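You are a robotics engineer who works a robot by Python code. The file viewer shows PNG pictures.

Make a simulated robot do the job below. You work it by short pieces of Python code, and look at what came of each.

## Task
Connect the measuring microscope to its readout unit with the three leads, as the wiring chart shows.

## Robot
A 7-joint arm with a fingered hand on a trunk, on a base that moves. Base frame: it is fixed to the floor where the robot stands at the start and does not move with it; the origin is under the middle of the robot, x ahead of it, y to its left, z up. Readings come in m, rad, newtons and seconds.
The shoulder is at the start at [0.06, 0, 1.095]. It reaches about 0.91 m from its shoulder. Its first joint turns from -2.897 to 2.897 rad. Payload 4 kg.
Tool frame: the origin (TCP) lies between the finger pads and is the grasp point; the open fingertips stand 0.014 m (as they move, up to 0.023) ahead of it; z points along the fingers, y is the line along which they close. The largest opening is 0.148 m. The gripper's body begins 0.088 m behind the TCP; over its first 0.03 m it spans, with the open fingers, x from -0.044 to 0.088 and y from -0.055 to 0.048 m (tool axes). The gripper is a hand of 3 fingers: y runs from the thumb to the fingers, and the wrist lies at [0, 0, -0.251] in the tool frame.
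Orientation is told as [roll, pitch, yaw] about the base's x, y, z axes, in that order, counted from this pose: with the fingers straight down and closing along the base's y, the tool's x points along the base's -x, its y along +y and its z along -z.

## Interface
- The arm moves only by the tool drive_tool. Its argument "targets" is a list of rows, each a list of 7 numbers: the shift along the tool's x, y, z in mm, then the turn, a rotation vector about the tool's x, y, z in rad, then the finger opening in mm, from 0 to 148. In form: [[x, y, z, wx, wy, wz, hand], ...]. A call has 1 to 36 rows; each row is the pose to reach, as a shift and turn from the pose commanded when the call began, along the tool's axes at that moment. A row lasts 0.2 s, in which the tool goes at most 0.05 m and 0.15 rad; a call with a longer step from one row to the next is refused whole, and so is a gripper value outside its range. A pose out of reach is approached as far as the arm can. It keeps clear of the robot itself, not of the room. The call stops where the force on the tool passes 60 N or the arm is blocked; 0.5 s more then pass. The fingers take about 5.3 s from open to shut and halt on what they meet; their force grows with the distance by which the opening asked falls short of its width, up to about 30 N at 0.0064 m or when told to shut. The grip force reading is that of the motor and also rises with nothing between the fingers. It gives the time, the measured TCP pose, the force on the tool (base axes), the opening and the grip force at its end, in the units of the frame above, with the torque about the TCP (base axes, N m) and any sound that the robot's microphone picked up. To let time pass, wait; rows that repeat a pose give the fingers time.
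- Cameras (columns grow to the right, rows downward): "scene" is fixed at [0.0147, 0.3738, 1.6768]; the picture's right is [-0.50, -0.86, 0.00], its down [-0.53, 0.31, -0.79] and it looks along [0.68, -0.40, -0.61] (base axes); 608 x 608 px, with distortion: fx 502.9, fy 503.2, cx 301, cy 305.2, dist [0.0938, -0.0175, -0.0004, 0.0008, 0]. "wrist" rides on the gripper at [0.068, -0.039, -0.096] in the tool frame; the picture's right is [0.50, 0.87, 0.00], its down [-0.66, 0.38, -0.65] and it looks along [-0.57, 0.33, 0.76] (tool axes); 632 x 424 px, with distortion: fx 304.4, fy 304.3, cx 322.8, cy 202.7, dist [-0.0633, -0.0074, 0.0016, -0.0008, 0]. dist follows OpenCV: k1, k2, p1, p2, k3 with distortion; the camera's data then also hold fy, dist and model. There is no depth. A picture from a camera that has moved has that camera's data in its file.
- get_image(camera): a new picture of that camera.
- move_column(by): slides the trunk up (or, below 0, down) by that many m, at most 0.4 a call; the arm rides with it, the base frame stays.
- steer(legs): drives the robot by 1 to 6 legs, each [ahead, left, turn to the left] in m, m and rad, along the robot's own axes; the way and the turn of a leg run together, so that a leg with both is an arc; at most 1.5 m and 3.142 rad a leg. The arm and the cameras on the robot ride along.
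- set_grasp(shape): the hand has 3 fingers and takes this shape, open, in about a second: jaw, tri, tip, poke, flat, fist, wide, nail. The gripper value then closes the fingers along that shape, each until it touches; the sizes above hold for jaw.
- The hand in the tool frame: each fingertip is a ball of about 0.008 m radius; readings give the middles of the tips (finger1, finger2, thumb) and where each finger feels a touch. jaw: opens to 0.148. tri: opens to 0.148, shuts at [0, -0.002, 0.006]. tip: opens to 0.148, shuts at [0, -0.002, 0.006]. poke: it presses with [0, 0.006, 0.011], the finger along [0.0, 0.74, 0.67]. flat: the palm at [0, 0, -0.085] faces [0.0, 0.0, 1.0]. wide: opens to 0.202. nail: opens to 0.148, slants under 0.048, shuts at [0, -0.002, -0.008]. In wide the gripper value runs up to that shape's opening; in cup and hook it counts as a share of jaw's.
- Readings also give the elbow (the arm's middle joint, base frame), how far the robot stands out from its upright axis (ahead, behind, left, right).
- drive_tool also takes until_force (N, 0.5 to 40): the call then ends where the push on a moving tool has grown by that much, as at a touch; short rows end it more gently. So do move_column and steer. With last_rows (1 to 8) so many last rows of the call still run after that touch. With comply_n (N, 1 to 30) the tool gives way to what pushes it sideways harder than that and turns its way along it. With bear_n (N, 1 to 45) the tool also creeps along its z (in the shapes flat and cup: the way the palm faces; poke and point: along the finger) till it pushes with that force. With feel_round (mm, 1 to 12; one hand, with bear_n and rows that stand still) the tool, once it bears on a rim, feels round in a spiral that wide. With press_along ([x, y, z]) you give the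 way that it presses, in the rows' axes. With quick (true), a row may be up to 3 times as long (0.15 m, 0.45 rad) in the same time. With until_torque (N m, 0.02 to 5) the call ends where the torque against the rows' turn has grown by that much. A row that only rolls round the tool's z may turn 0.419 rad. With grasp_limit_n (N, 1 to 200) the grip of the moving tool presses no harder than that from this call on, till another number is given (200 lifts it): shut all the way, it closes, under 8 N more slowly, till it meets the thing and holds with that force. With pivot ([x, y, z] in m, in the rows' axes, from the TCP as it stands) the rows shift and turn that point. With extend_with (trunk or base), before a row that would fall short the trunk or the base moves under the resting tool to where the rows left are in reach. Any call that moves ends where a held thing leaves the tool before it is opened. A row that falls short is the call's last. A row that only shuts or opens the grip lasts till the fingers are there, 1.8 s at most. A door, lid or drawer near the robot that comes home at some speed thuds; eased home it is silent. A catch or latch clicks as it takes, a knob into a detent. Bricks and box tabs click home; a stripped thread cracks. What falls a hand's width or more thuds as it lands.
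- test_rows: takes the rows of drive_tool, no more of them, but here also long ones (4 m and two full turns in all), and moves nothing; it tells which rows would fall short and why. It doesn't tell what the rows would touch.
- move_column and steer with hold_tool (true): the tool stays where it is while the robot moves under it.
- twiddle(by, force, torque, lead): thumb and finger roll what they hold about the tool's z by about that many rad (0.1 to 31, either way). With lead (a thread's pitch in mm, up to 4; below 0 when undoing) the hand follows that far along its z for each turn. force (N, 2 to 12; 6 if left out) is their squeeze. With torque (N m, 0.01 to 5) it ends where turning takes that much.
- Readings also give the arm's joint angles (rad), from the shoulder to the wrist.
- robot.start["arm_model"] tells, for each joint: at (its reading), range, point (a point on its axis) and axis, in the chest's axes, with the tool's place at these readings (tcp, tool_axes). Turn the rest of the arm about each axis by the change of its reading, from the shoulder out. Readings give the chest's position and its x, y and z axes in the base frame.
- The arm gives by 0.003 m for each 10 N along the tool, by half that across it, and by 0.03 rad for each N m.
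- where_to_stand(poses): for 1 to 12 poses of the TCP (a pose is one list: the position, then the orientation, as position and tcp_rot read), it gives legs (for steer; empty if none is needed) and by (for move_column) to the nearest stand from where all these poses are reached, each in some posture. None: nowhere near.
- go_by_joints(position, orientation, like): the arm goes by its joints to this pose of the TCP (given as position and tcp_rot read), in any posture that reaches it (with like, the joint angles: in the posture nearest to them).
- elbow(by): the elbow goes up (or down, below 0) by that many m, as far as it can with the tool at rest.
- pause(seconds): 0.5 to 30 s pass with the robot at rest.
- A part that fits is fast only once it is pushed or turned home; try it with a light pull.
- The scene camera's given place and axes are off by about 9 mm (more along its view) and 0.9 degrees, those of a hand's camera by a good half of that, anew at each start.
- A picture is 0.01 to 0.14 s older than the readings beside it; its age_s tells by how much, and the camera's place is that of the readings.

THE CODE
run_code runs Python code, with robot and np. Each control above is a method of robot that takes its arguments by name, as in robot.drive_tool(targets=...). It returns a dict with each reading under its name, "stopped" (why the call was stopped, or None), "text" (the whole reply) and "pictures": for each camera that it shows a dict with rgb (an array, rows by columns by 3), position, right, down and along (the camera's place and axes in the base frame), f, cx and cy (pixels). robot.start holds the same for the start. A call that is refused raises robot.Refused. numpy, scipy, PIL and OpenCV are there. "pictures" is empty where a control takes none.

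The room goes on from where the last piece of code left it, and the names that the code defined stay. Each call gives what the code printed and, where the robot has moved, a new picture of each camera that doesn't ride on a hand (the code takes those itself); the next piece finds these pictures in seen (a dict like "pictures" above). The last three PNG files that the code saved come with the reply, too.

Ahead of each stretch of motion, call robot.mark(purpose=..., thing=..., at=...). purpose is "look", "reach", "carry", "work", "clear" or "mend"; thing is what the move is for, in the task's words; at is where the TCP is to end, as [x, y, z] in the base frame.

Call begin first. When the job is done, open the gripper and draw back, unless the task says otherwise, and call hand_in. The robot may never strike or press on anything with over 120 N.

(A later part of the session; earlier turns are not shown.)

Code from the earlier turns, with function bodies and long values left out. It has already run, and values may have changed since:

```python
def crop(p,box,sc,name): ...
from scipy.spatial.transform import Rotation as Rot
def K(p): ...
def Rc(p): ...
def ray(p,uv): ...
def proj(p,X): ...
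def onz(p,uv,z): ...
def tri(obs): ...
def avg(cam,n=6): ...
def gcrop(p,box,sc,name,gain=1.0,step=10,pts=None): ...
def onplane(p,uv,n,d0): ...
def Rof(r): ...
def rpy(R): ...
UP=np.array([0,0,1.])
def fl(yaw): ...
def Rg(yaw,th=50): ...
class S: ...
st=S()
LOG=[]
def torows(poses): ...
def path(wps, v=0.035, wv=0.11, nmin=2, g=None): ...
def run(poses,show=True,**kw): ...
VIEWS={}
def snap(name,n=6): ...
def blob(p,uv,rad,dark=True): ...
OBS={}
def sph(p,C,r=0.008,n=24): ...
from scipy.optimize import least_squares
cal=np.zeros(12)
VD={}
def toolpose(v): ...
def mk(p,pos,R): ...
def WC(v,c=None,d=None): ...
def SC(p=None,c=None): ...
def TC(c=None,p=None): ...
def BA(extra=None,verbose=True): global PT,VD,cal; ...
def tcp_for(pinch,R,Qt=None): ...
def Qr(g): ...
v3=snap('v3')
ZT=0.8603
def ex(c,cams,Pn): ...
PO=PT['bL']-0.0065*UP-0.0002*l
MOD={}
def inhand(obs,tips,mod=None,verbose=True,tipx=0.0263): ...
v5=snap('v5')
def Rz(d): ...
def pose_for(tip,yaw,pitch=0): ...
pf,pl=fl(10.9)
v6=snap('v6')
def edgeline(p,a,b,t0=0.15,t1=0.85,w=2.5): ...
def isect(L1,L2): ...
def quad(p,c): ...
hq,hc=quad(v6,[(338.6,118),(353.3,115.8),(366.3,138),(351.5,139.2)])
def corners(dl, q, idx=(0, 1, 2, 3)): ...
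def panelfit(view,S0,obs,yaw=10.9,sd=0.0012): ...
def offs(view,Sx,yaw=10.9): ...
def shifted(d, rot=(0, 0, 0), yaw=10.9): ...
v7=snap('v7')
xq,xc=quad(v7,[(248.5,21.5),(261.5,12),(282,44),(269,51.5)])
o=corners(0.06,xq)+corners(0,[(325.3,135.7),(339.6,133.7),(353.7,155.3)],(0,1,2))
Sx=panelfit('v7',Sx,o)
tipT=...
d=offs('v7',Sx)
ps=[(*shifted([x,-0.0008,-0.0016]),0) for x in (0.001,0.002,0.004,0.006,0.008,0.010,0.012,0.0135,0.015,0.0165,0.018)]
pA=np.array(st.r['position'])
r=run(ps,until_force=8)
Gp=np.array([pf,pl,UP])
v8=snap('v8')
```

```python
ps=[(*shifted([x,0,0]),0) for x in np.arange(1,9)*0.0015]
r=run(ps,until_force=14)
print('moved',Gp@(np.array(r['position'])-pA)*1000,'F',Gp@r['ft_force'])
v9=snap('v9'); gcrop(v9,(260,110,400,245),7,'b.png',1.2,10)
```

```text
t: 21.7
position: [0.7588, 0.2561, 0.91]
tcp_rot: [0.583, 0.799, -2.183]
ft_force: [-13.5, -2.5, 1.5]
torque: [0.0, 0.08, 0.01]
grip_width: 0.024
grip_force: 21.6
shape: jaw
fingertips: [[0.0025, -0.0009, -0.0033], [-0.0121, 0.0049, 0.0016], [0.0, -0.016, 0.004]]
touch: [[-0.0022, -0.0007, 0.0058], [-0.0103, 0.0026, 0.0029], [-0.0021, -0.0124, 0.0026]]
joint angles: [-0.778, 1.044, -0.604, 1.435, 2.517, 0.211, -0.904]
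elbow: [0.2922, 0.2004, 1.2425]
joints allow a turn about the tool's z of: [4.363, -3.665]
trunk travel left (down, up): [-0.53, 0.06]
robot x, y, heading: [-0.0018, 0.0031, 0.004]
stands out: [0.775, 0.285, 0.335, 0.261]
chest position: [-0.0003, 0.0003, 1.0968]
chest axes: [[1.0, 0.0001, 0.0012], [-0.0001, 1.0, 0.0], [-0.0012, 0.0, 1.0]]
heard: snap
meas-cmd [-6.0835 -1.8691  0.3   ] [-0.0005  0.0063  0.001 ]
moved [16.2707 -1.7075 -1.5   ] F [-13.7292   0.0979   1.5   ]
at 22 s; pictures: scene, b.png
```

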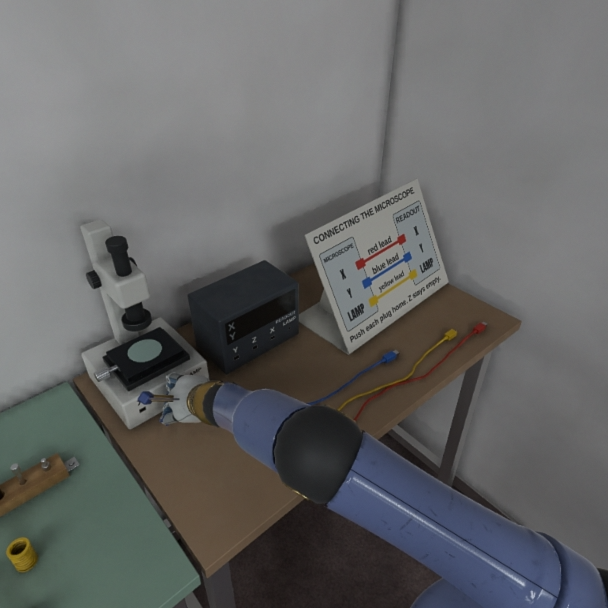

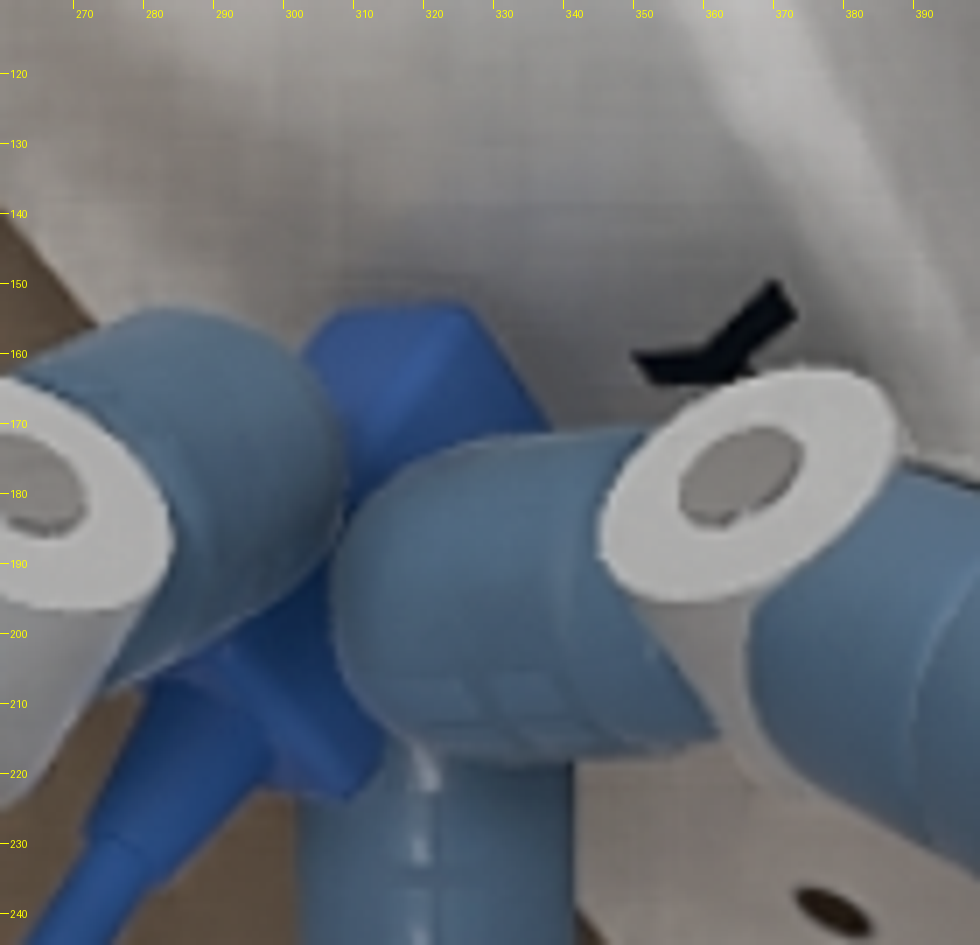

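```python
robot.mark(purpose='work',thing='light pull on blue plug in microscope socket Y',at=list(st.p-0.0105*pf))
ps=[(*shifted([-x,0,0]),0) for x in (0.004,0.008,0.0105)]
r=run(ps)
print('moved',Gp@(np.array(r['position'])-pA)*1000,'F',Gp@r['ft_force'])
v10=snap('v10'); gcrop(v10,(260,110,400,245),7,'b.png',1.2,10)
```

```text
t: 22.8
position: [0.7572, 0.2562, 0.9099]
tcp_rot: [0.587, 0.803, -2.179]
ft_force: [3.9, 2.2, -0.1]
torque: [0.05, -0.04, 0.03]
grip_width: 0.0229
grip_force: 22.0
shape: jaw
fingertips: [[0.003, 0.0002, -0.0011], [-0.0116, 0.0066, 0.0015], [0.0003, -0.0172, 0.0044]]
touch: [[-0.0025, 0.0035, 0.0072], [-0.0098, 0.0025, 0.003], [-0.0019, -0.0126, 0.0037]]
joint angles: [-0.801, 1.047, -0.634, 1.457, 2.541, 0.237, -0.904]
elbow: [0.2907, 0.207, 1.2407]
joints allow a turn about the tool's z of: [4.363, -3.665]
trunk travel left (down, up): [-0.53, 0.06]
robot x, y, heading: [-0.0015, 0.0032, 0.004]
stands out: [0.774, 0.285, 0.334, 0.261]
chest position: [0.0017, -0.0009, 1.0964]
chest axes: [[1.0, 0.0, -0.0005], [0.0, 1.0, -0.0004], [0.0005, 0.0004, 1.0]]
meas-cmd [2.6271 0.2164 0.2   ] [0.0012 0.0017 0.0022]
moved [14.7184 -1.3068 -1.6   ] F [ 4.2456  1.4228 -0.1   ]
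at 23 s; pictures: scene, b.png
```

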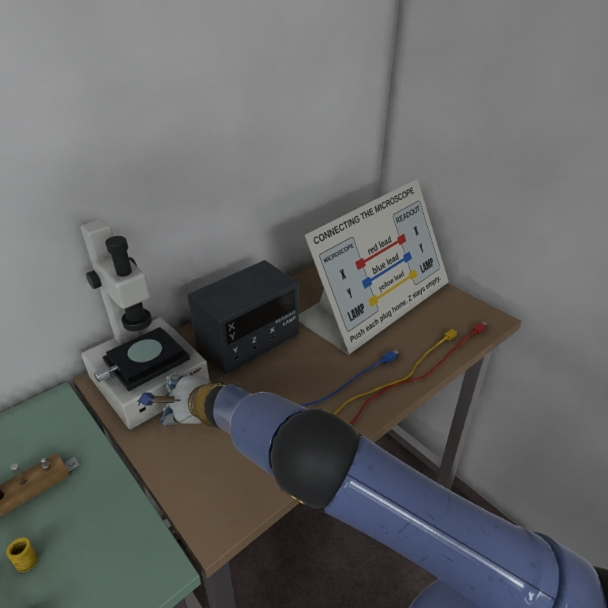

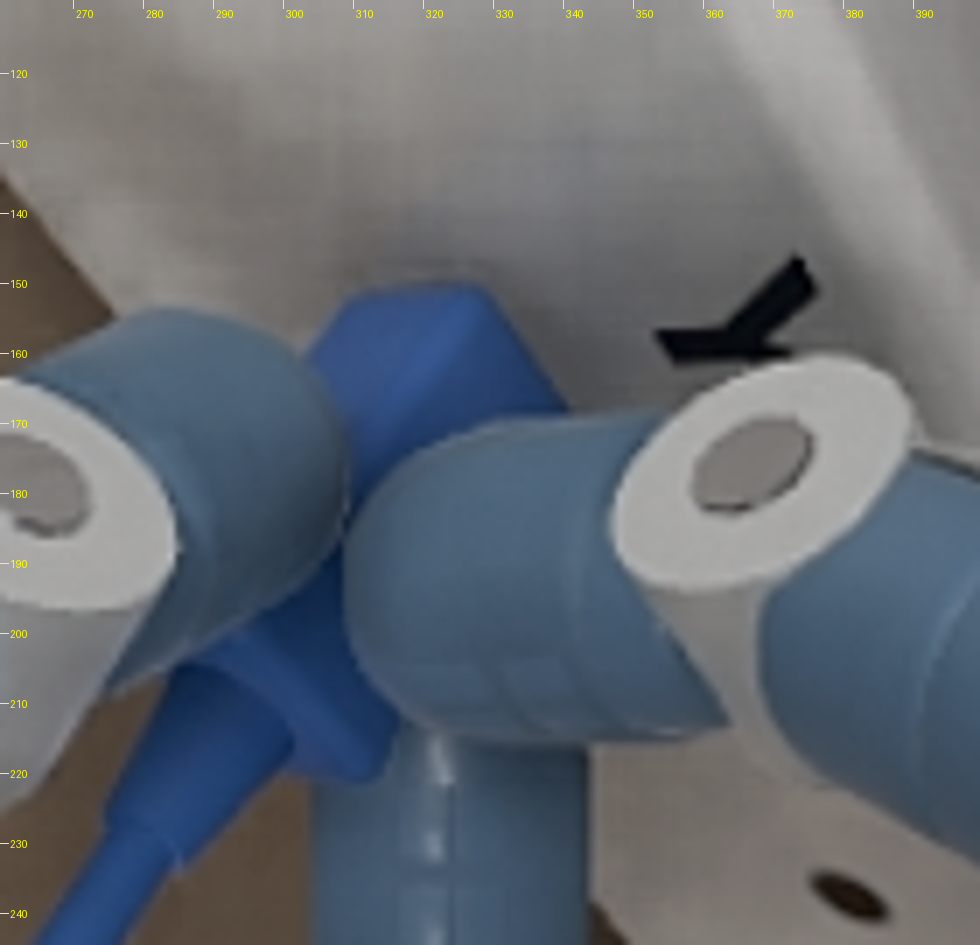

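```python
def release_then(wps,gend=42,unload=0.002,**kw):
    ps=[(*shifted(d),g) for d,g in [([unload,0,0.0005],14),([unload-0.001,0,0.003],18),([unload-0.004,0,0.007],23),([unload-0.010,0,0.014],28)]]
    sv=(st.p,st.R,st.g); st.p,st.R,st.g=ps[-1]
    ps+=path(wps,g=gend,**kw); st.p,st.R,st.g=sv
    return ps
def hover(c,yaw,h=0.03):
    f,l=fl(yaw); R=Rg(yaw,50); return tcp_for(np.r_[c[:2],ZT+0.0095+h]-0.008*f-0.25*h*f,R,Qr(31)),R
robot.mark(purpose='clear',thing='blue plug in microscope socket Y',at=list(shifted([-0.035,0,0.035])[0]))
r=run(release_then([shifted([-0.035,0,0.035])],gend=36,v=0.02))
v11=snap('v11'); gcrop(v11,(200,40,460,260),4,'b.png',1.2,10)
hp=hover(PT['yL'],100.5,0.035)
robot.mark(purpose='reach',thing='yellow lead, microscope-end plug',at=list(hover(PT['yL'],100.5,0)[0]))
ps=path([((st.p+hp[0])/2+UP*0.015,Rg(55,50)),hp],v=0.03,wv=0.12,g=42)
print(robot.test_rows(targets=torows(ps))['text'])
```

```text
t: 24.7
position: [0.7197, 0.2483, 0.9457]
tcp_rot: [0.592, 0.801, -2.179]
ft_force: [0.4, -0.1, -0.3]
torque: [-0.03, -0.01, 0.0]
grip_width: 0.0342
grip_force: 0.0
shape: jaw
fingertips: [[0.022, 0.0121, 0.0057], [-0.0229, 0.0127, 0.0055], [0.0006, -0.0259, 0.0062]]
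joint angles: [-0.902, 0.916, -0.705, 1.641, 2.541, 0.265, -0.922]
elbow: [0.2534, 0.2069, 1.28]
joints allow a turn about the tool's z of: [4.363, -3.491]
trunk travel left (down, up): [-0.53, 0.06]
robot x, y, heading: [-0.0017, 0.0031, 0.004]
stands out: [0.751, 0.285, 0.327, 0.261]
chest position: [-0.0004, 0.001, 1.0961]
chest axes: [[1.0, 0.0, -0.0001], [0.0, 1.0, -0.0001], [0.0001, 0.0001, 1.0]]
meas-cmd [-0.5044 -1.0653  1.    ] [-0.0024  0.     -0.0014]
every row is in reach
fingertips at the last pose, as now bent (base frame): [[0.546, 0.132, 0.934], [0.573, 0.112, 0.905], [0.529, 0.104, 0.905]]
at 25 s; pictures: scene, b.png
```

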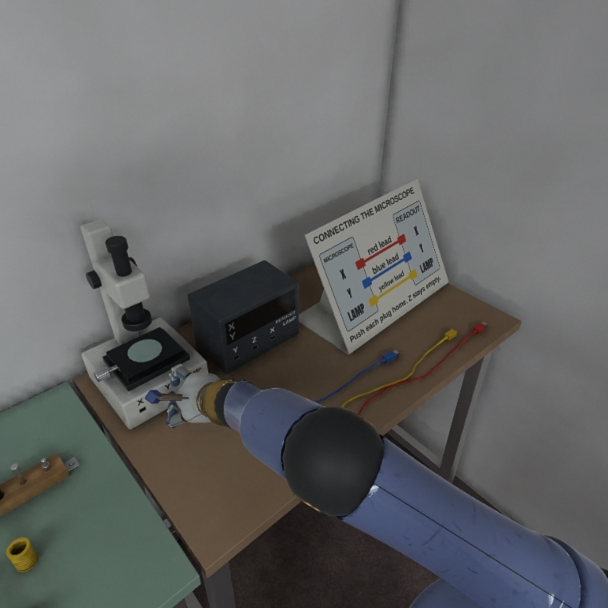

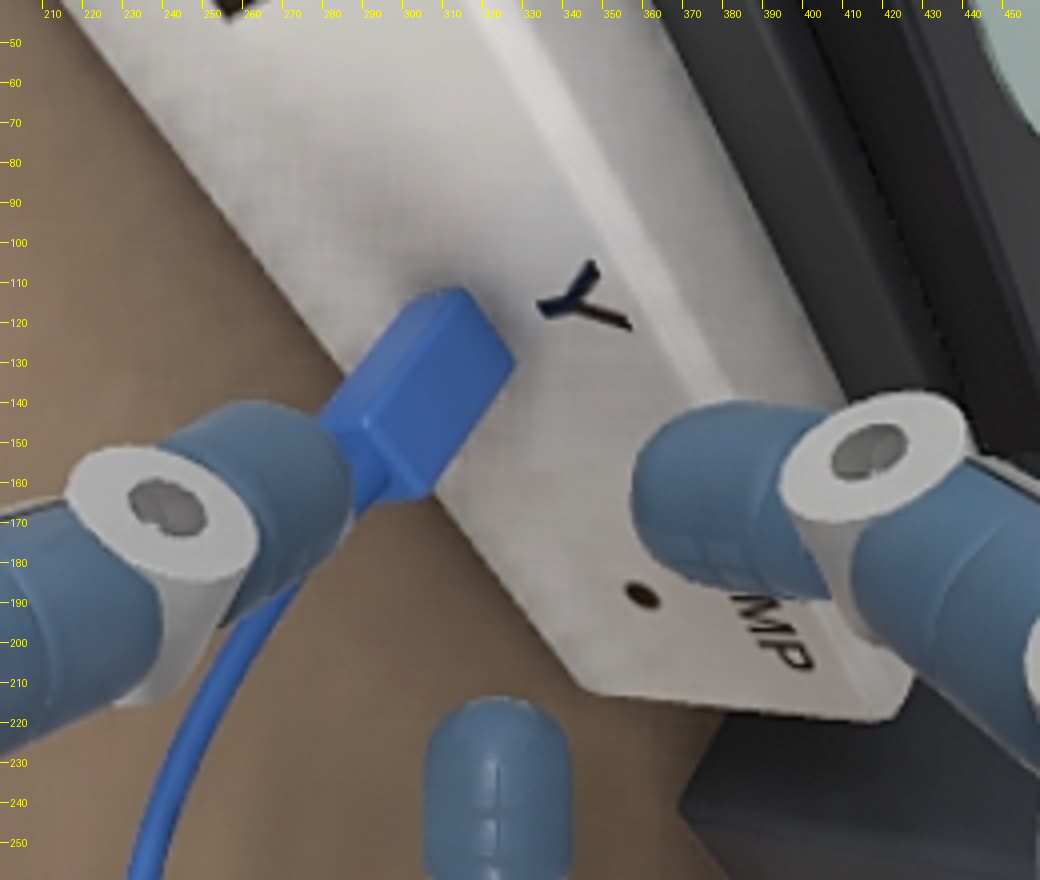

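```python
def hover(c,yaw,h=0.03):
    f,l=fl(yaw); R=Rg(yaw,50); return tcp_for(np.r_[c[:2],ZT+0.0095+h]-0.008*f-0.8*h*f,R,Qr(31)),R
hp=hover(PT['yL'],100.5,0.03)
r=run(path([((st.p+hp[0])/2+UP*0.012,Rg(55,50)),hp],v=0.03,wv=0.115,g=40))
r=robot.move_column(by=-0.28,hold_tool=True); print(r['text']); st.r=r; st.p=np.array(r['position']); st.R=Rof(r)
v12=snap('v12'); gcrop(v12,(0,0,632,424),2,'a.png',1.2,50); gcrop(v12,(260,90,360,200),9,'b.png',1.2,10,proj(WC('v12'),[PT['yL'],PT['yf']]))
```

```text
t: 28.6
position: [0.5535, 0.0979, 0.912]
tcp_rot: [0.536, 0.724, -0.658]
ft_force: [-0.1, -0.1, 0.1]
torque: [0.02, 0.01, 0.0]
grip_width: 0.0381
grip_force: 0.1
shape: jaw
fingertips: [[0.0235, 0.0144, 0.0055], [-0.0243, 0.0142, 0.0065], [-0.0001, -0.0281, 0.0058]]
joint angles: [-0.25, 1.009, -0.667, 1.478, 1.271, 1.62, -1.529]
elbow: [0.3573, 0.0514, 1.2517]
joints allow a turn about the tool's z of: [4.538, -1.571]
trunk travel left (down, up): [-0.53, 0.06]
robot x, y, heading: [-0.0017, 0.0031, 0.004]
stands out: [0.646, 0.285, 0.319, 0.261]
chest position: [-0.0002, -0.0001, 1.0953]
chest axes: [[1.0, 0.0, -0.0001], [0.0, 1.0, 0.0], [0.0001, 0.0, 1.0]]
meas-cmd [-0.3838  0.7775 -0.5292] [-0.0017 -0.0005 -0.0014]
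t: 33.2
position: [0.5553, 0.0966, 0.913]
tcp_rot: [0.536, 0.722, -0.659]
ft_force: [-0.5, 0.3, -0.2]
torque: [0.06, -0.01, -0.01]
grip_width: 0.0381
grip_force: 0.1
shape: jaw
fingertips: [[0.0235, 0.0144, 0.0055], [-0.0243, 0.0142, 0.0065], [-0.0001, -0.0281, 0.0058]]
joint angles: [-0.251, 0.663, -0.77, 1.145, 1.189, 1.974, -1.012]
elbow: [0.2874, 0.0323, 1.0662]
trunk travel left (down, up): [-0.25, 0.34]
robot x, y, heading: [-0.0017, 0.0031, 0.004]
stands out: [0.641, 0.285, 0.319, 0.261]
chest position: [0.0004, 0.0008, 0.8173]
chest axes: [[1.0, 0.0, 0.0], [0.0, 1.0, -0.0001], [0.0, 0.0001, 1.0]]
at 33 s; pictures: scene, a.png, b.png
```

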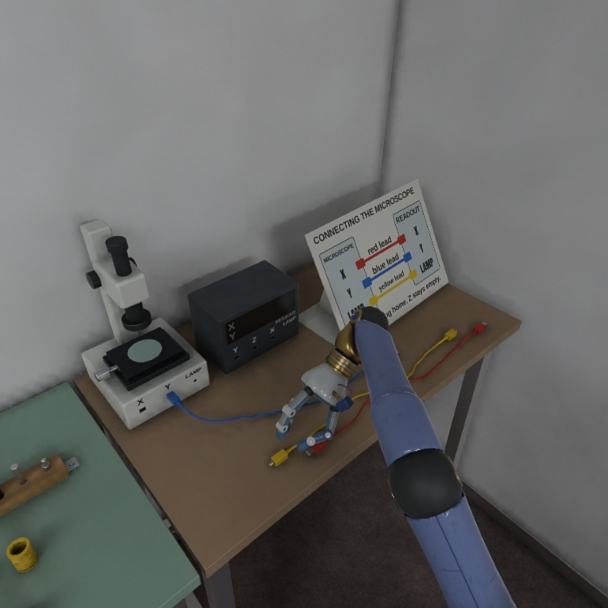

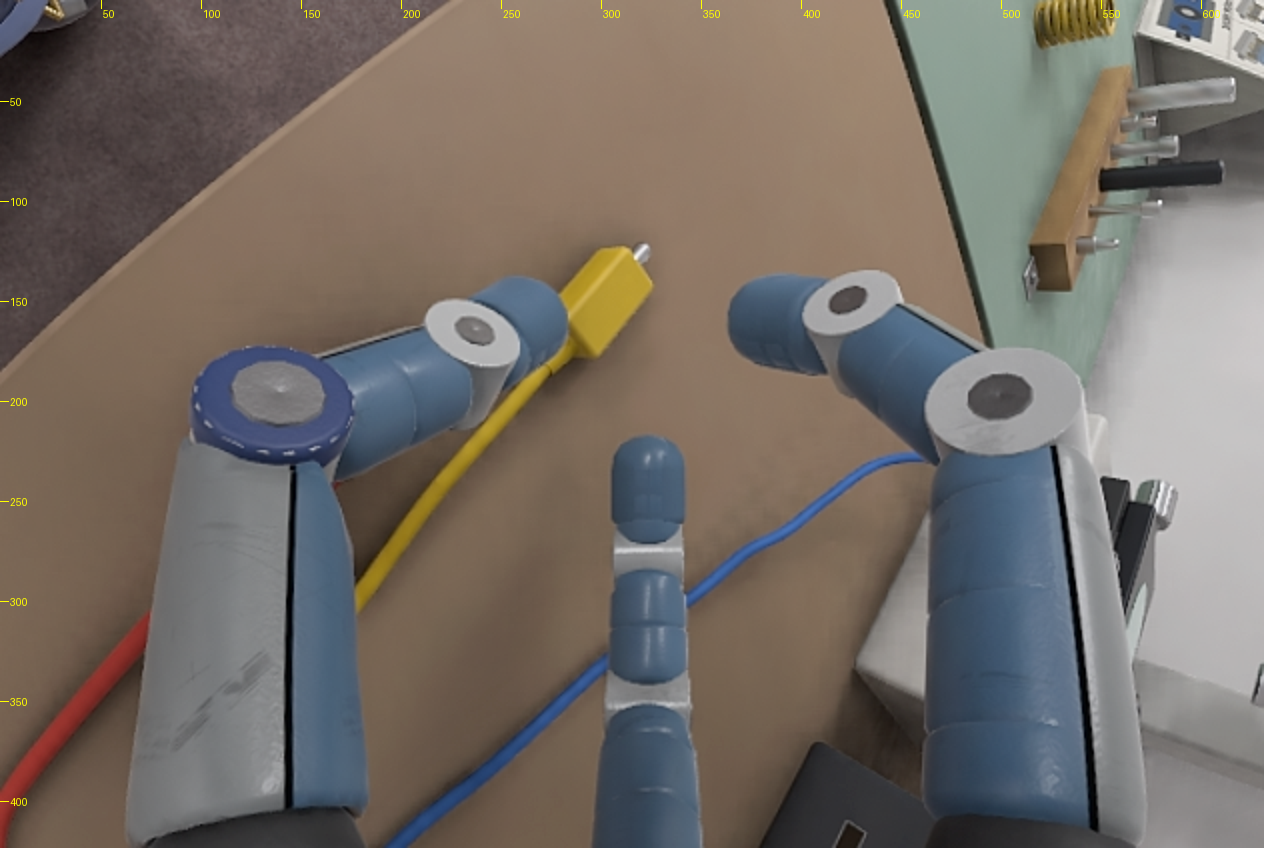

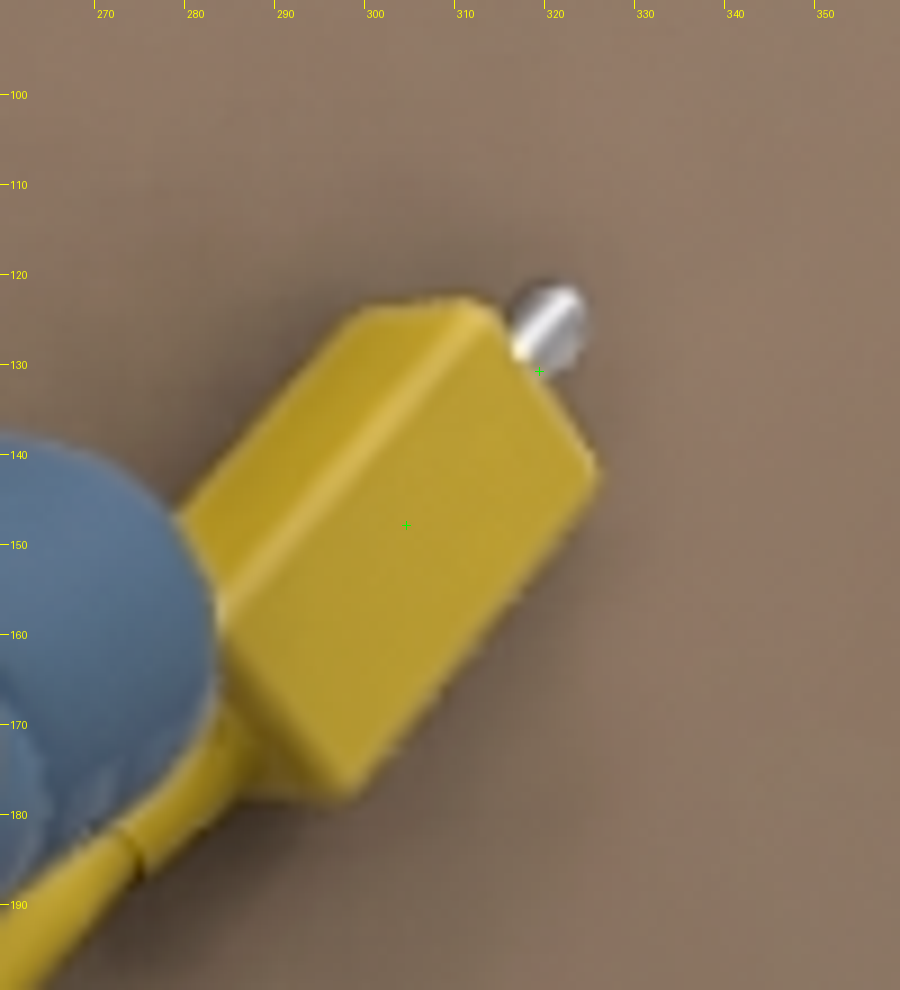

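```python
def ontable(view,obs,c0,yaw0,mod=None):
    cam=WC(view); mod=MOD if mod is None else mod
    def res(x): return np.concatenate([(proj(cam,x[:3]+Rz(x[3])@mod[k])[0]-uv)/0.5 for k,uv in obs.items()]+[[(x[2]-0.8660)/0.0006]])
    s=least_squares(res,np.r_[c0[:2],0.866,yaw0],x_scale=[1e-3]*3+[1]); print('plug',s.x,'cost',s.cost,s.fun.round(1)); return s.x[:3],s.x[3]
c,yw=ontable('v12',{'b1':(313.5,123),'b2':(326.7,142.3),'b3':(298.5,179),'b0':(283.5,158.5),'b4':(299,123.7)},PT['yL'],100)
def test(wps,g=30):
    sv=(st.p,st.R,st.g); ps=[]
    for w_ in wps:
        ps+=path([w_],v=0.2,wv=0.6,nmin=1,g=g); st.p,st.R,st.g=ps[-1]
    st.p,st.R,st.g=sv; print(len(ps),robot.test_rows(targets=torows(ps))['text'])
test([hover(c,yw,0),hover(c,yw,0.03),pose_for(PT['mL']+0.012*pf,10.9)])
test([hover(c,yw,0),pose_for(PT['mL']+0.012*pf,10.9),hover(PT['rL'],101,0.03),hover(PT['rL'],101,0),pose_for(PT['mX']+0.02*pf,10.9)])
print(v3['tR'].T@(PO-WC('v3')['P']), hover(c,yw,0)[1].T@(c-hover(c,yw,0)[0]))
```

```text
plug [  0.5499   0.1255   0.8658 100.9373] cost 1.5095196609546917 [ 0.5 -0.9  0.   0.3 -0.4 -0.5 -0.3  1.1  0.3 -0.1 -0.3]
6 every row is in reach
fingertips at the last pose, as now bent (base frame): [[0.787, 0.201, 0.929], [0.768, 0.174, 0.894], [0.759, 0.221, 0.895]]
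14 every row is in reach
fingertips at the last pose, as now bent (base frame): [[0.773, 0.321, 0.929], [0.753, 0.293, 0.895], [0.744, 0.341, 0.896]]
[-0.0072 -0.0058  0.0136] [-0.0084 -0.0048  0.0145]
at 33 s; pictures: scene
```

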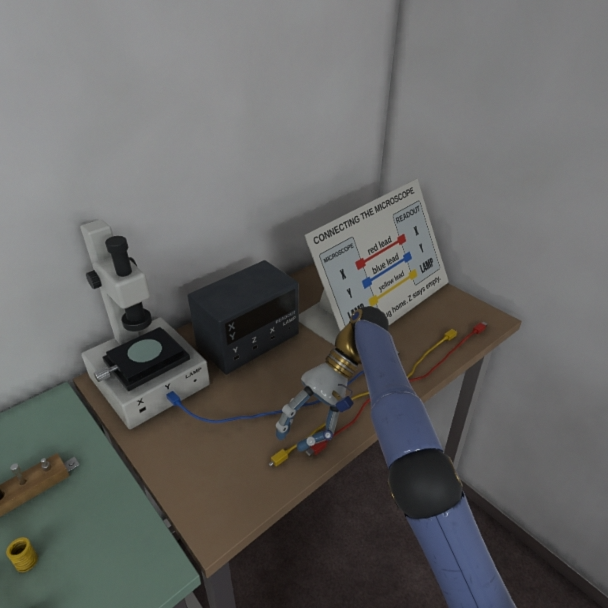

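```python
def grasp_rows(c,yw,low=0.0012):
    p0,R=hover(c,yw,0); f,l=fl(yw); p0=p0-0.0005*UP
    ps=path([(p0+0.008*UP-0.003*f,R),(p0,R)],v=0.009,g=31)
    dq=R@(Qr(31)-Qr(22))
    ps+=[(p0+dq*a-UP*low*b,R,g) for a,b,g in [(0.4,0,27),(0.8,0.3,23),(1,0.8,19),(1,1,0)]]
    return ps
r=run(grasp_rows(c,yw),grasp_limit_n=22)
v13=snap('v13'); gcrop(v13,(265,125,365,245),9,'a.png',1.2,10)
```

```text
t: 36.2
position: [0.5491, 0.1188, 0.8792]
tcp_rot: [0.537, 0.725, -0.647]
ft_force: [0.4, -0.8, 3.2]
torque: [0.06, 0.04, 0.0]
grip_width: 0.0213
grip_force: 22.1
shape: jaw
fingertips: [[0.0023, 0.0014, -0.0022], [-0.0112, 0.0088, 0.0036], [-0.0005, -0.015, 0.0039]]
touch: [[-0.0023, 0.0042, 0.0061], [-0.009, 0.0045, 0.0024], [-0.0017, -0.0116, 0.0045]]
joint angles: [-0.241, 0.62, -0.616, 1.262, 1.094, 1.834, -1.047]
elbow: [0.2767, 0.0317, 1.0727]
joints allow a turn about the tool's z of: [4.014, -2.094]
trunk travel left (down, up): [-0.25, 0.34]
robot x, y, heading: [-0.0017, 0.0031, 0.004]
stands out: [0.64, 0.285, 0.319, 0.261]
chest position: [-0.0006, 0.001, 0.8151]
chest axes: [[1.0, -0.0001, 0.0], [0.0001, 1.0, 0.0], [0.0, 0.0, 1.0]]
meas-cmd [-2.0303 -0.4612  0.0944] [-0.0005 -0.0001  0.0013]
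at 36 s; pictures: scene, a.png
```

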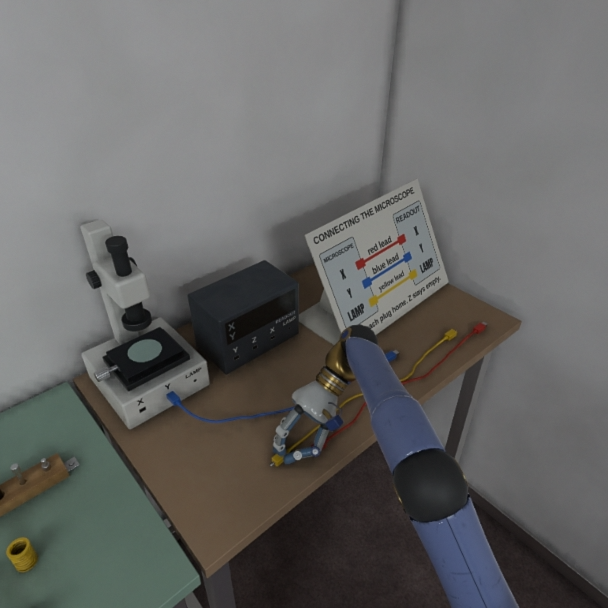

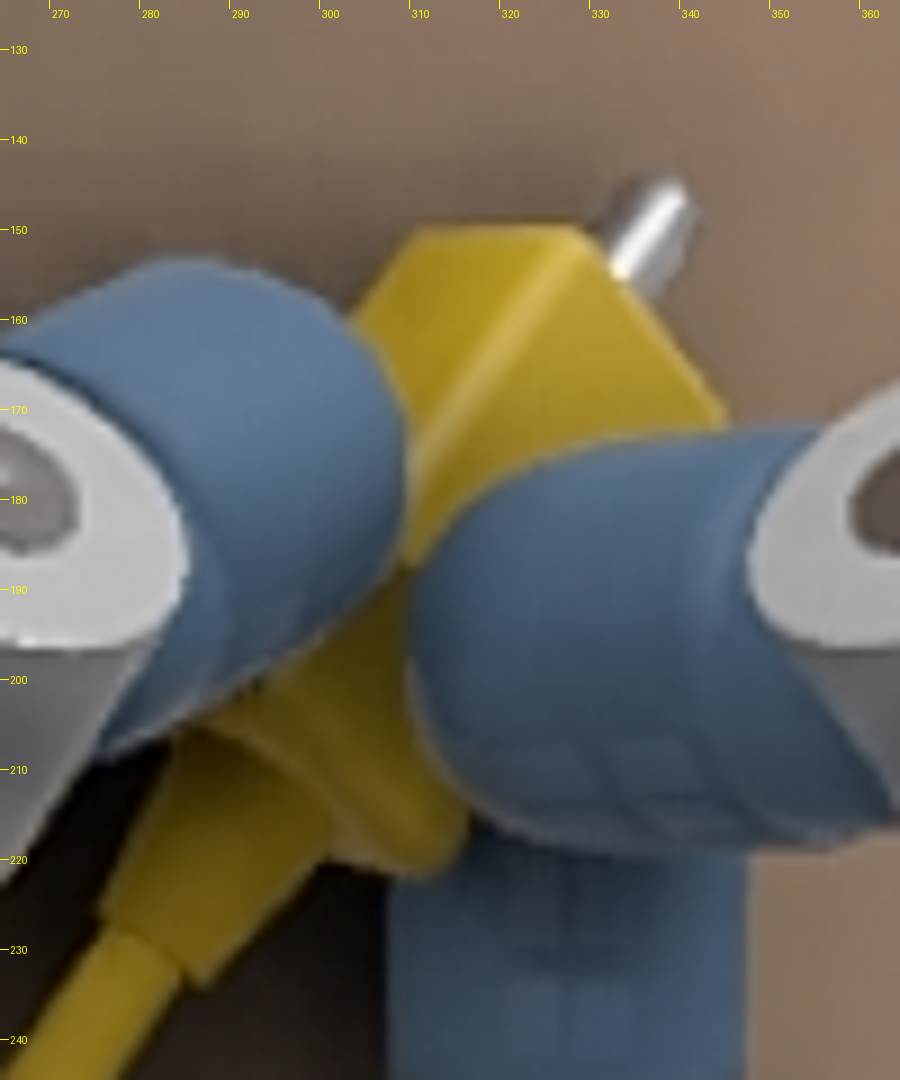

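```python
SL=PT['mL']+np.array([0,-0.0008,-0.0007])
end=pose_for(SL-0.006*pf,10.9)
robot.mark(purpose='carry',thing='yellow lead plug to microscope socket LAMP',at=list(end[0]))
wps=[(st.p+np.array([0.008,0.002,0.025]),st.R),pose_for([0.68,0.185,0.908],45),pose_for(SL-0.025*pf+0.001*UP,12),end]
r=run(path(wps,v=0.02,wv=0.1))
v14=snap('v14'); gcrop(v14,(0,0,632,424),2,'a.png',1.2,50); gcrop(v14,(265,110,385,245),8,'b.png',1.2,10,proj(WC('v14'),SL))
```

```text
t: 41.3
position: [0.7489, 0.1932, 0.908]
tcp_rot: [0.586, 0.8, -2.176]
ft_force: [0.7, 0.4, -0.5]
torque: [0.0, 0.0, 0.02]
grip_width: 0.0218
grip_force: 21.8
shape: jaw
fingertips: [[0.0029, 0.0024, 0.0004], [-0.0114, 0.0082, 0.0032], [0.0002, -0.0146, 0.0023]]
touch: [[-0.0029, 0.0053, 0.0071], [-0.0094, 0.0035, 0.0024], [-0.0015, -0.0107, 0.0036]]
joint angles: [-0.864, 0.644, -0.937, 1.328, 0.951, 0.525, 0.534]
elbow: [0.2239, 0.1494, 1.0743]
joints allow a turn about the tool's z of: [2.618, -4.887]
trunk travel left (down, up): [-0.25, 0.34]
robot x, y, heading: [-0.0017, 0.0031, 0.004]
stands out: [0.767, 0.285, 0.319, 0.261]
chest position: [-0.0005, 0.0011, 0.8148]
chest axes: [[1.0, 0.0, -0.0001], [0.0, 1.0, -0.0001], [0.0001, 0.0001, 1.0]]
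meas-cmd [-1.6436 -0.0426 -1.8257] [0.0015 0.0033 0.0051]
at 41 s; pictures: scene, a.png, b.png
```

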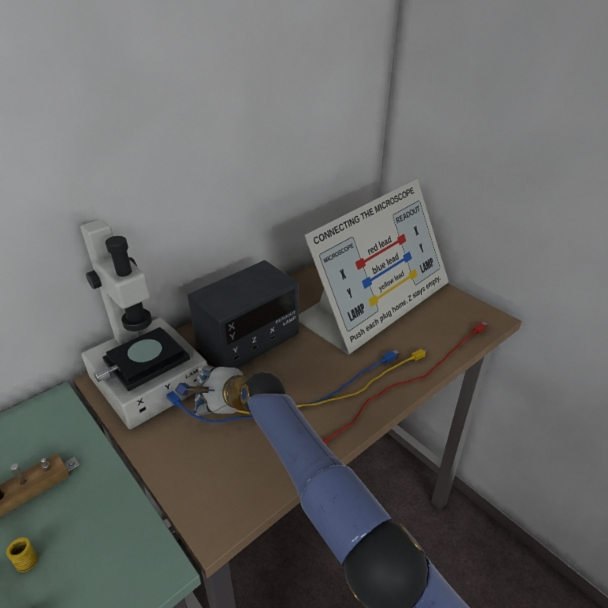

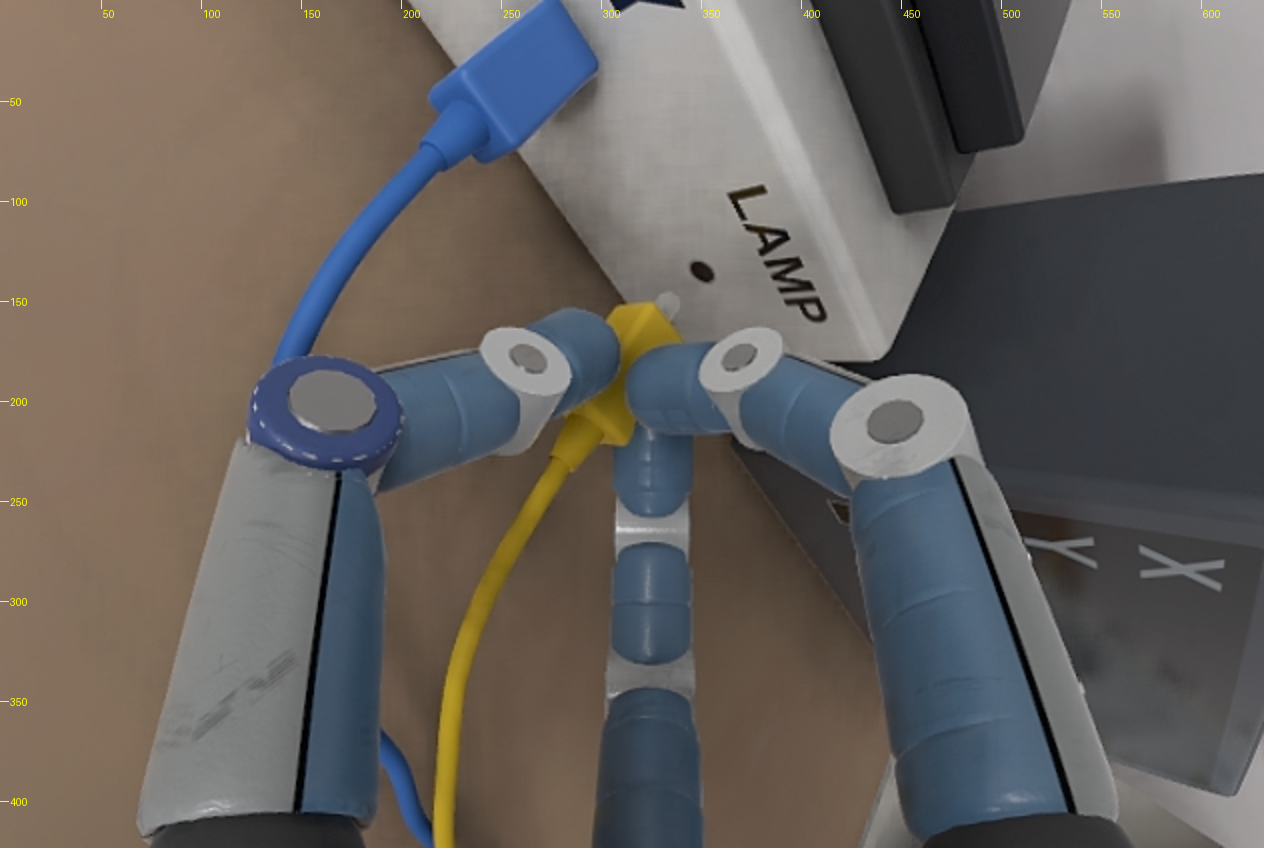

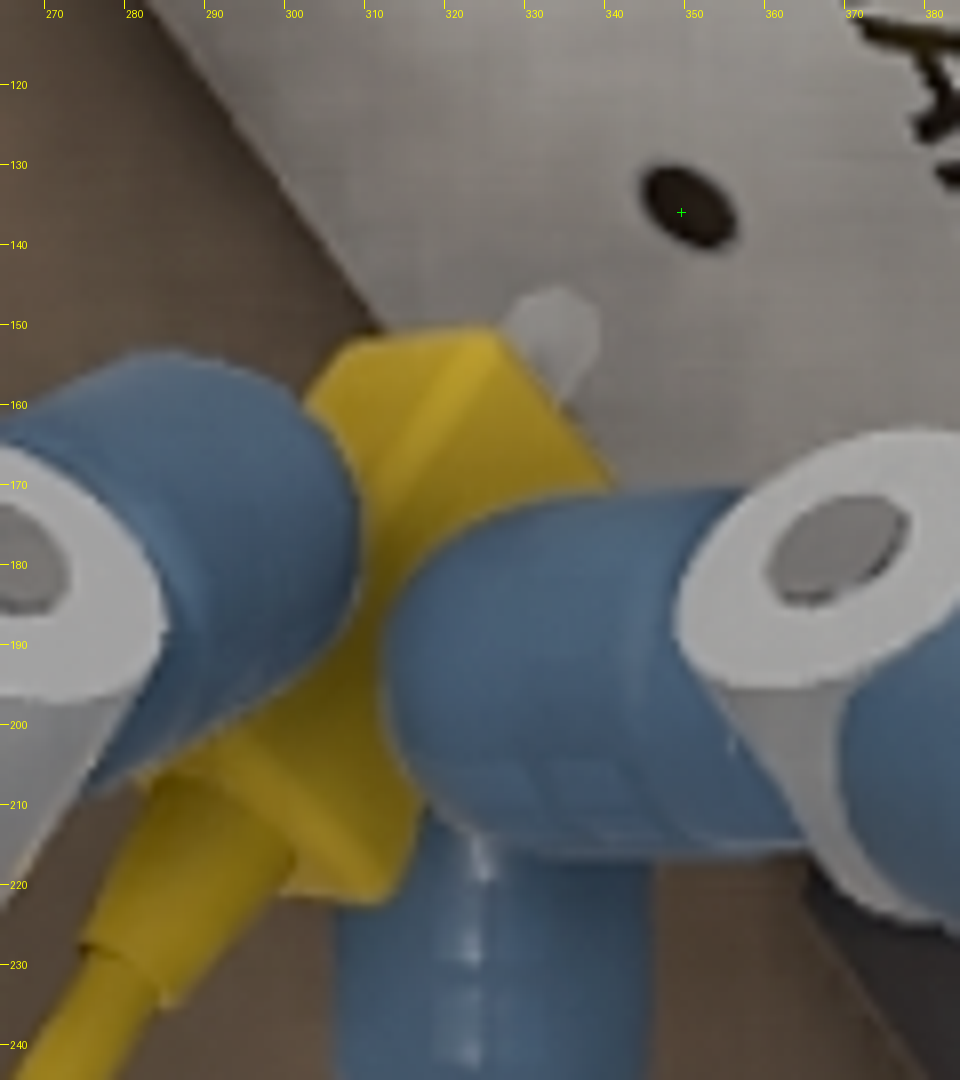

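```python
f,l=fl(yw); print('pin',np.array([f,l,UP])@(onz(WC('v12'),(320.5,125.3),c[2])-c)*1000)
OBS['mY']['v6']=hc; OBS['mX']['v7']=xc
OBS['mX']['v8']=quad(v8,[(233.5,29),(245.5,19.5),(268.5,52),(255.5,59.5)])[1]; OBS['mL']['v8']=blob(v8,(383,232),9)
OBS['mL']['v11']=blob(v11,(360,188.5),8); OBS['mL']['v14']=blob(v14,(350.5,135.3),10)
cal_old=cal.copy()
BA(ex,False); print(cal,[PT[k] for k in('mX','mY','mL')],VD['v14'])
MOD['tip']=np.array([0.023,0,0])
tipT,RpT=inhand({'tip':(333.7,150.7),'b1':(326.3,150.5),'b4':(307.5,152),'b3':(313,222.5),'sr':(280.2,231.7)},(v13['tips']+v14['tips'])/2,tipx=0.0245)
Sx=panelfit('v14',PT['mL'],[((0,0),OBS['mL']['v14'])]); d=offs('v14',Sx)
pp=proj(WC('v14'),[PT['mY']-0.015*pf+Gp.T@MOD[k] for k in ('b0','b1','b2','b3','sr')])
gcrop(v14,(200,0,320,100),8,'a.png',1.2,10,pp); gcrop(v14,(300,120,365,175),14,'b.png',1.0,5)
```

```text
pin [21.75   -0.4682  0.    ]
[ 0.0021 -0.0003 -0.0003  0.0033 -0.0001  0.0085  0.0032 -0.0008  0.0045  0.0064 -0.0026  0.0086] [array([0.7652, 0.3182, 0.8976]), array([0.7773, 0.2596, 0.8976]), array([0.7895, 0.2011, 0.8975])] [ 0.0002  0.0004  0.0001  0.     -0.      0.0001]
centre [  5.2759   0.0437 -13.8103] tip [ 29.6809   0.4637 -15.9251] roll,pitch(down),yaw [-2.5504  4.9518  0.9859] sd [0.9151 0.6103 0.4826] cost 2.6166499034379394 pinch in plug [-7.5413 -0.3288  6.0798]
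socket shift f,l,u [-0.0418 -0.0484 -0.0082] cost 0.001480604248947313
socket - tip (f,l,u) mm [10.4416 -1.0362  2.8559]  plug rpy [-1.206   0.4094  1.5933]
at 41 s; pictures: a.png, b.png
```

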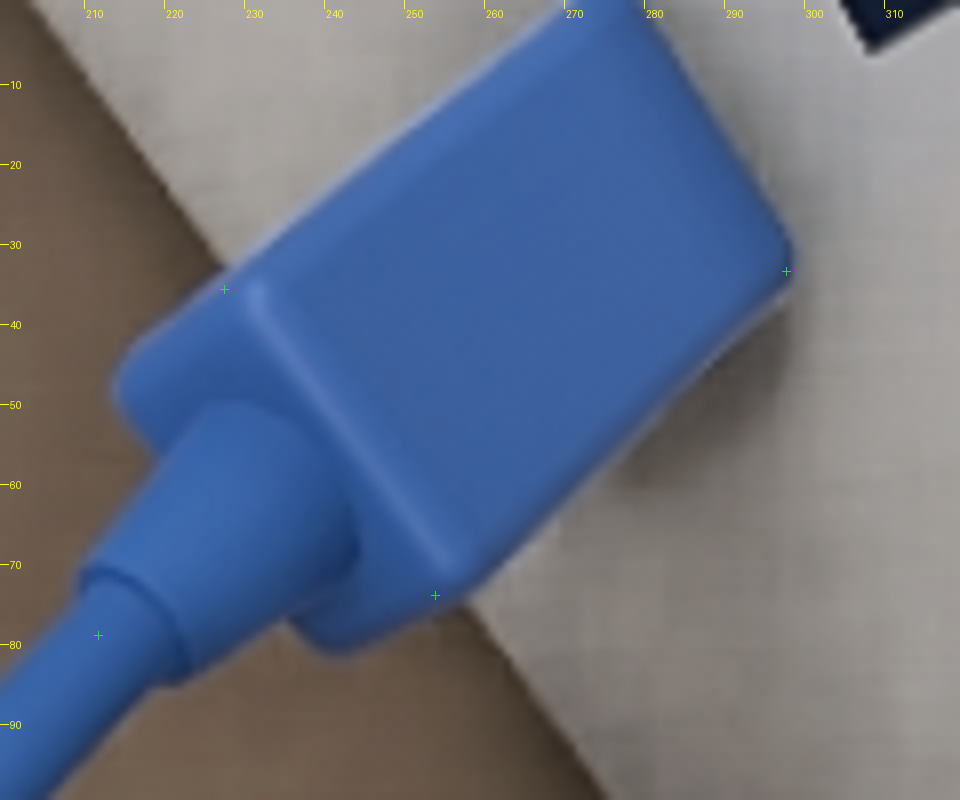

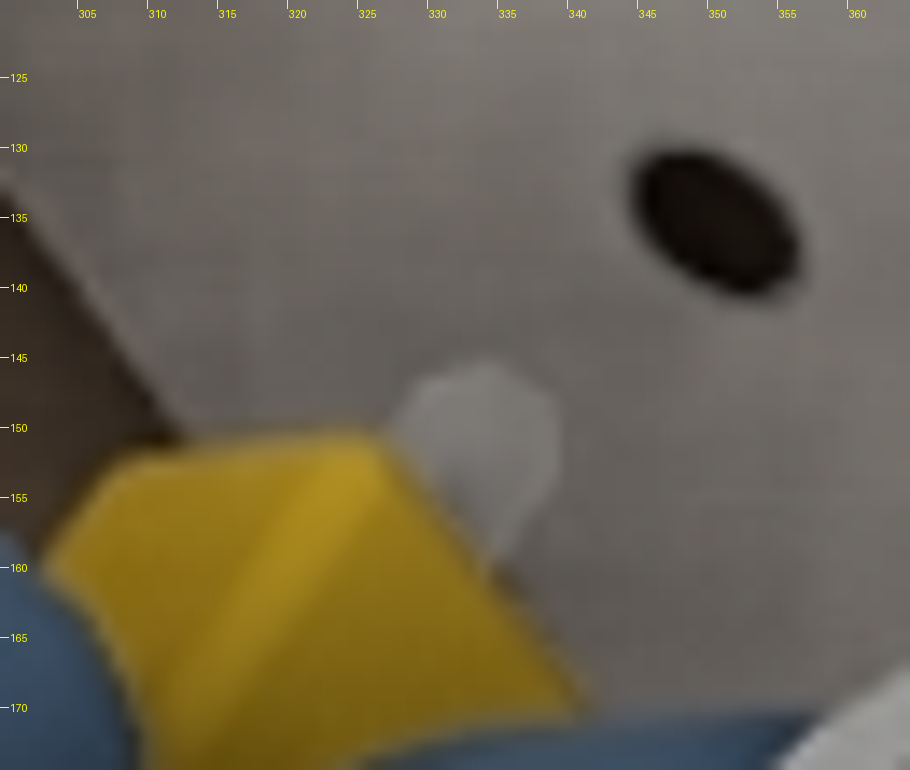

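```python
TIPSM=np.mean([VIEWS[k]['tips'] for k in ('v4','v5','v6','v7','v8','v13','v14')],0)
tipT,RpT=inhand({'b1':(327.5,151.7),'b4':(308.5,153),'b3':(312.5,222.5),'sr':(279.7,231)},TIPSM); offs('v8',PT['mY'])
tipT,RpT=inhand({'t1':(339.3,136.8),'t2':(351.5,155.3),'b1':(329.4,151.7),'b4':(310.1,153),'b3':(314,222.5),'sr':(281,230.7)},TIPSM); offs('v7',PT['mY'])
tipT,RpT=inhand({'t1':(338.9,136.7),'t2':(351.1,155.1),'b1':(329,151.5),'b4':(309.7,153),'b3':(313.5,222.5),'sr':(280.8,230.7)},TIPSM); offs('v6',PT['mY'])
MOD['tip']=np.array([0.022,-0.0002,0])
tipT,RpT=inhand({'tip':(333.7,151.2),'b1':(326.3,150.5),'b4':(307.5,152),'b3':(313,222.5),'sr':(280.2,231.7)},TIPSM,tipx=0.0245); d=offs('v14',PT['mL'])
for r_ in LOG: print(r_['chest position'])
```

```text
centre [  5.4081  -0.3562 -14.0382] tip [ 31.6306  -0.3866 -16.0548] roll,pitch(down),yaw [-1.8338  4.3975 -0.0664] sd [1.3881 1.2583 0.8943] cost 0.6955157365015717 pinch in plug [-7.841   0.1999  6.2892]
socket - tip (f,l,u) mm [-6.5988  0.4694  1.161 ]  plug rpy [-0.3112 -0.3824  0.1777]
centre [  5.6946  -0.4455 -13.3238] tip [ 31.9187  -0.4759 -15.3204] roll,pitch(down),yaw [-1.1481  4.3538 -0.0663] sd [0.8263 0.5559 0.4121] cost 1.5999594395152001 pinch in plug [-8.0678  0.3786  5.5602]
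socket - tip (f,l,u) mm [ 2.3644 -0.5567 -1.1343]  plug rpy [ 0.298  -0.5091  0.0673]
centre [  5.6554  -0.3609 -13.4717] tip [ 31.8793  -0.3351 -15.4709] roll,pitch(down),yaw [-1.125   4.3597  0.0565] sd [0.8267 0.557  0.4123] cost 1.1106994335508638 pinch in plug [-8.0395  0.3097  5.7083]
socket - tip (f,l,u) mm [12.0304  1.3893  2.1254]  plug rpy [-0.2904  0.703  -0.1721]
centre [  5.4325  -0.0207 -13.8536] tip [ 29.8757   0.9951 -15.1767] roll,pitch(down),yaw [-2.9386  3.0958  2.3797] sd [0.9161 0.6427 0.5021] cost 1.0092355513906757 pinch in plug [-7.7009  0.0576  6.2822]
socket - tip (f,l,u) mm [10.3535 -1.5016  2.0898]  plug rpy [-1.7045 -1.4774  2.9416]
[0.0005, 0.0006, 1.0947]
[0.0005, 0.0005, 1.0947]
[0.0003, 0.0006, 1.0947]
[0.0003, 0.0004, 1.0948]
[0.0005, 0.0006, 1.0947]
[0.0005, 0.0006, 1.0945]
[0.001, -0.0002, 1.0954]
[0.0004, -0.0003, 1.094]
[-0.0003, 0.0003, 1.0968]
[0.0017, -0.0009, 1.0964]
[-0.0004, 0.001, 1.0961]
[-0.0002, -0.0001, 1.0953]
[-0.0006, 0.001, 0.8151]
[-0.0005, 0.0011, 0.8148]
at 41 s; pictures: none, as the robot has not moved
```

```python
robot.mark(purpose='work',thing='push yellow plug into microscope socket LAMP',at=list(st.p+0.02*pf))
r=run(path([shifted([0.007,-0.0012,0.0018],(0.8,0,-1.5))],v=0.004))
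v15=snap('v15'); gcrop(v15,(300,120,365,175),14,'a.png',1.0,5,proj(WC('v15'),PT['mL'])); gcrop(v15,(265,110,385,245),8,'b.png',1.2,10)
```

```text
t: 42.4
position: [0.7571, 0.1941, 0.9104]
tcp_rot: [0.573, 0.804, -2.213]
ft_force: [0.0, 0.0, 0.1]
torque: [0.0, 0.01, 0.0]
grip_width: 0.0214
grip_force: 21.8
shape: jaw
fingertips: [[0.0032, 0.0022, -0.0006], [-0.0109, 0.0067, 0.0027], [0.0002, -0.0163, 0.0046]]
touch: [[-0.0033, 0.0058, 0.0053], [-0.0083, 0.0028, 0.0036], [-0.0022, -0.0107, 0.0038]]
joint angles: [-0.857, 0.677, -0.958, 1.279, 0.941, 0.552, 0.599]
elbow: [0.2312, 0.152, 1.0654]
joints allow a turn about the tool's z of: [2.443, -4.887]
trunk travel left (down, up): [-0.25, 0.34]
robot x, y, heading: [-0.0017, 0.0031, 0.004]
stands out: [0.774, 0.285, 0.319, 0.261]
chest position: [-0.0005, 0.0011, 0.8148]
chest axes: [[1.0, 0.0, -0.0001], [0.0, 1.0, -0.0001], [0.0001, 0.0001, 1.0]]
meas-cmd [-0.3946  0.0938 -1.2097] [-0.0035  0.0057  0.0037]
at 42 s; pictures: scene, a.png, b.png
```

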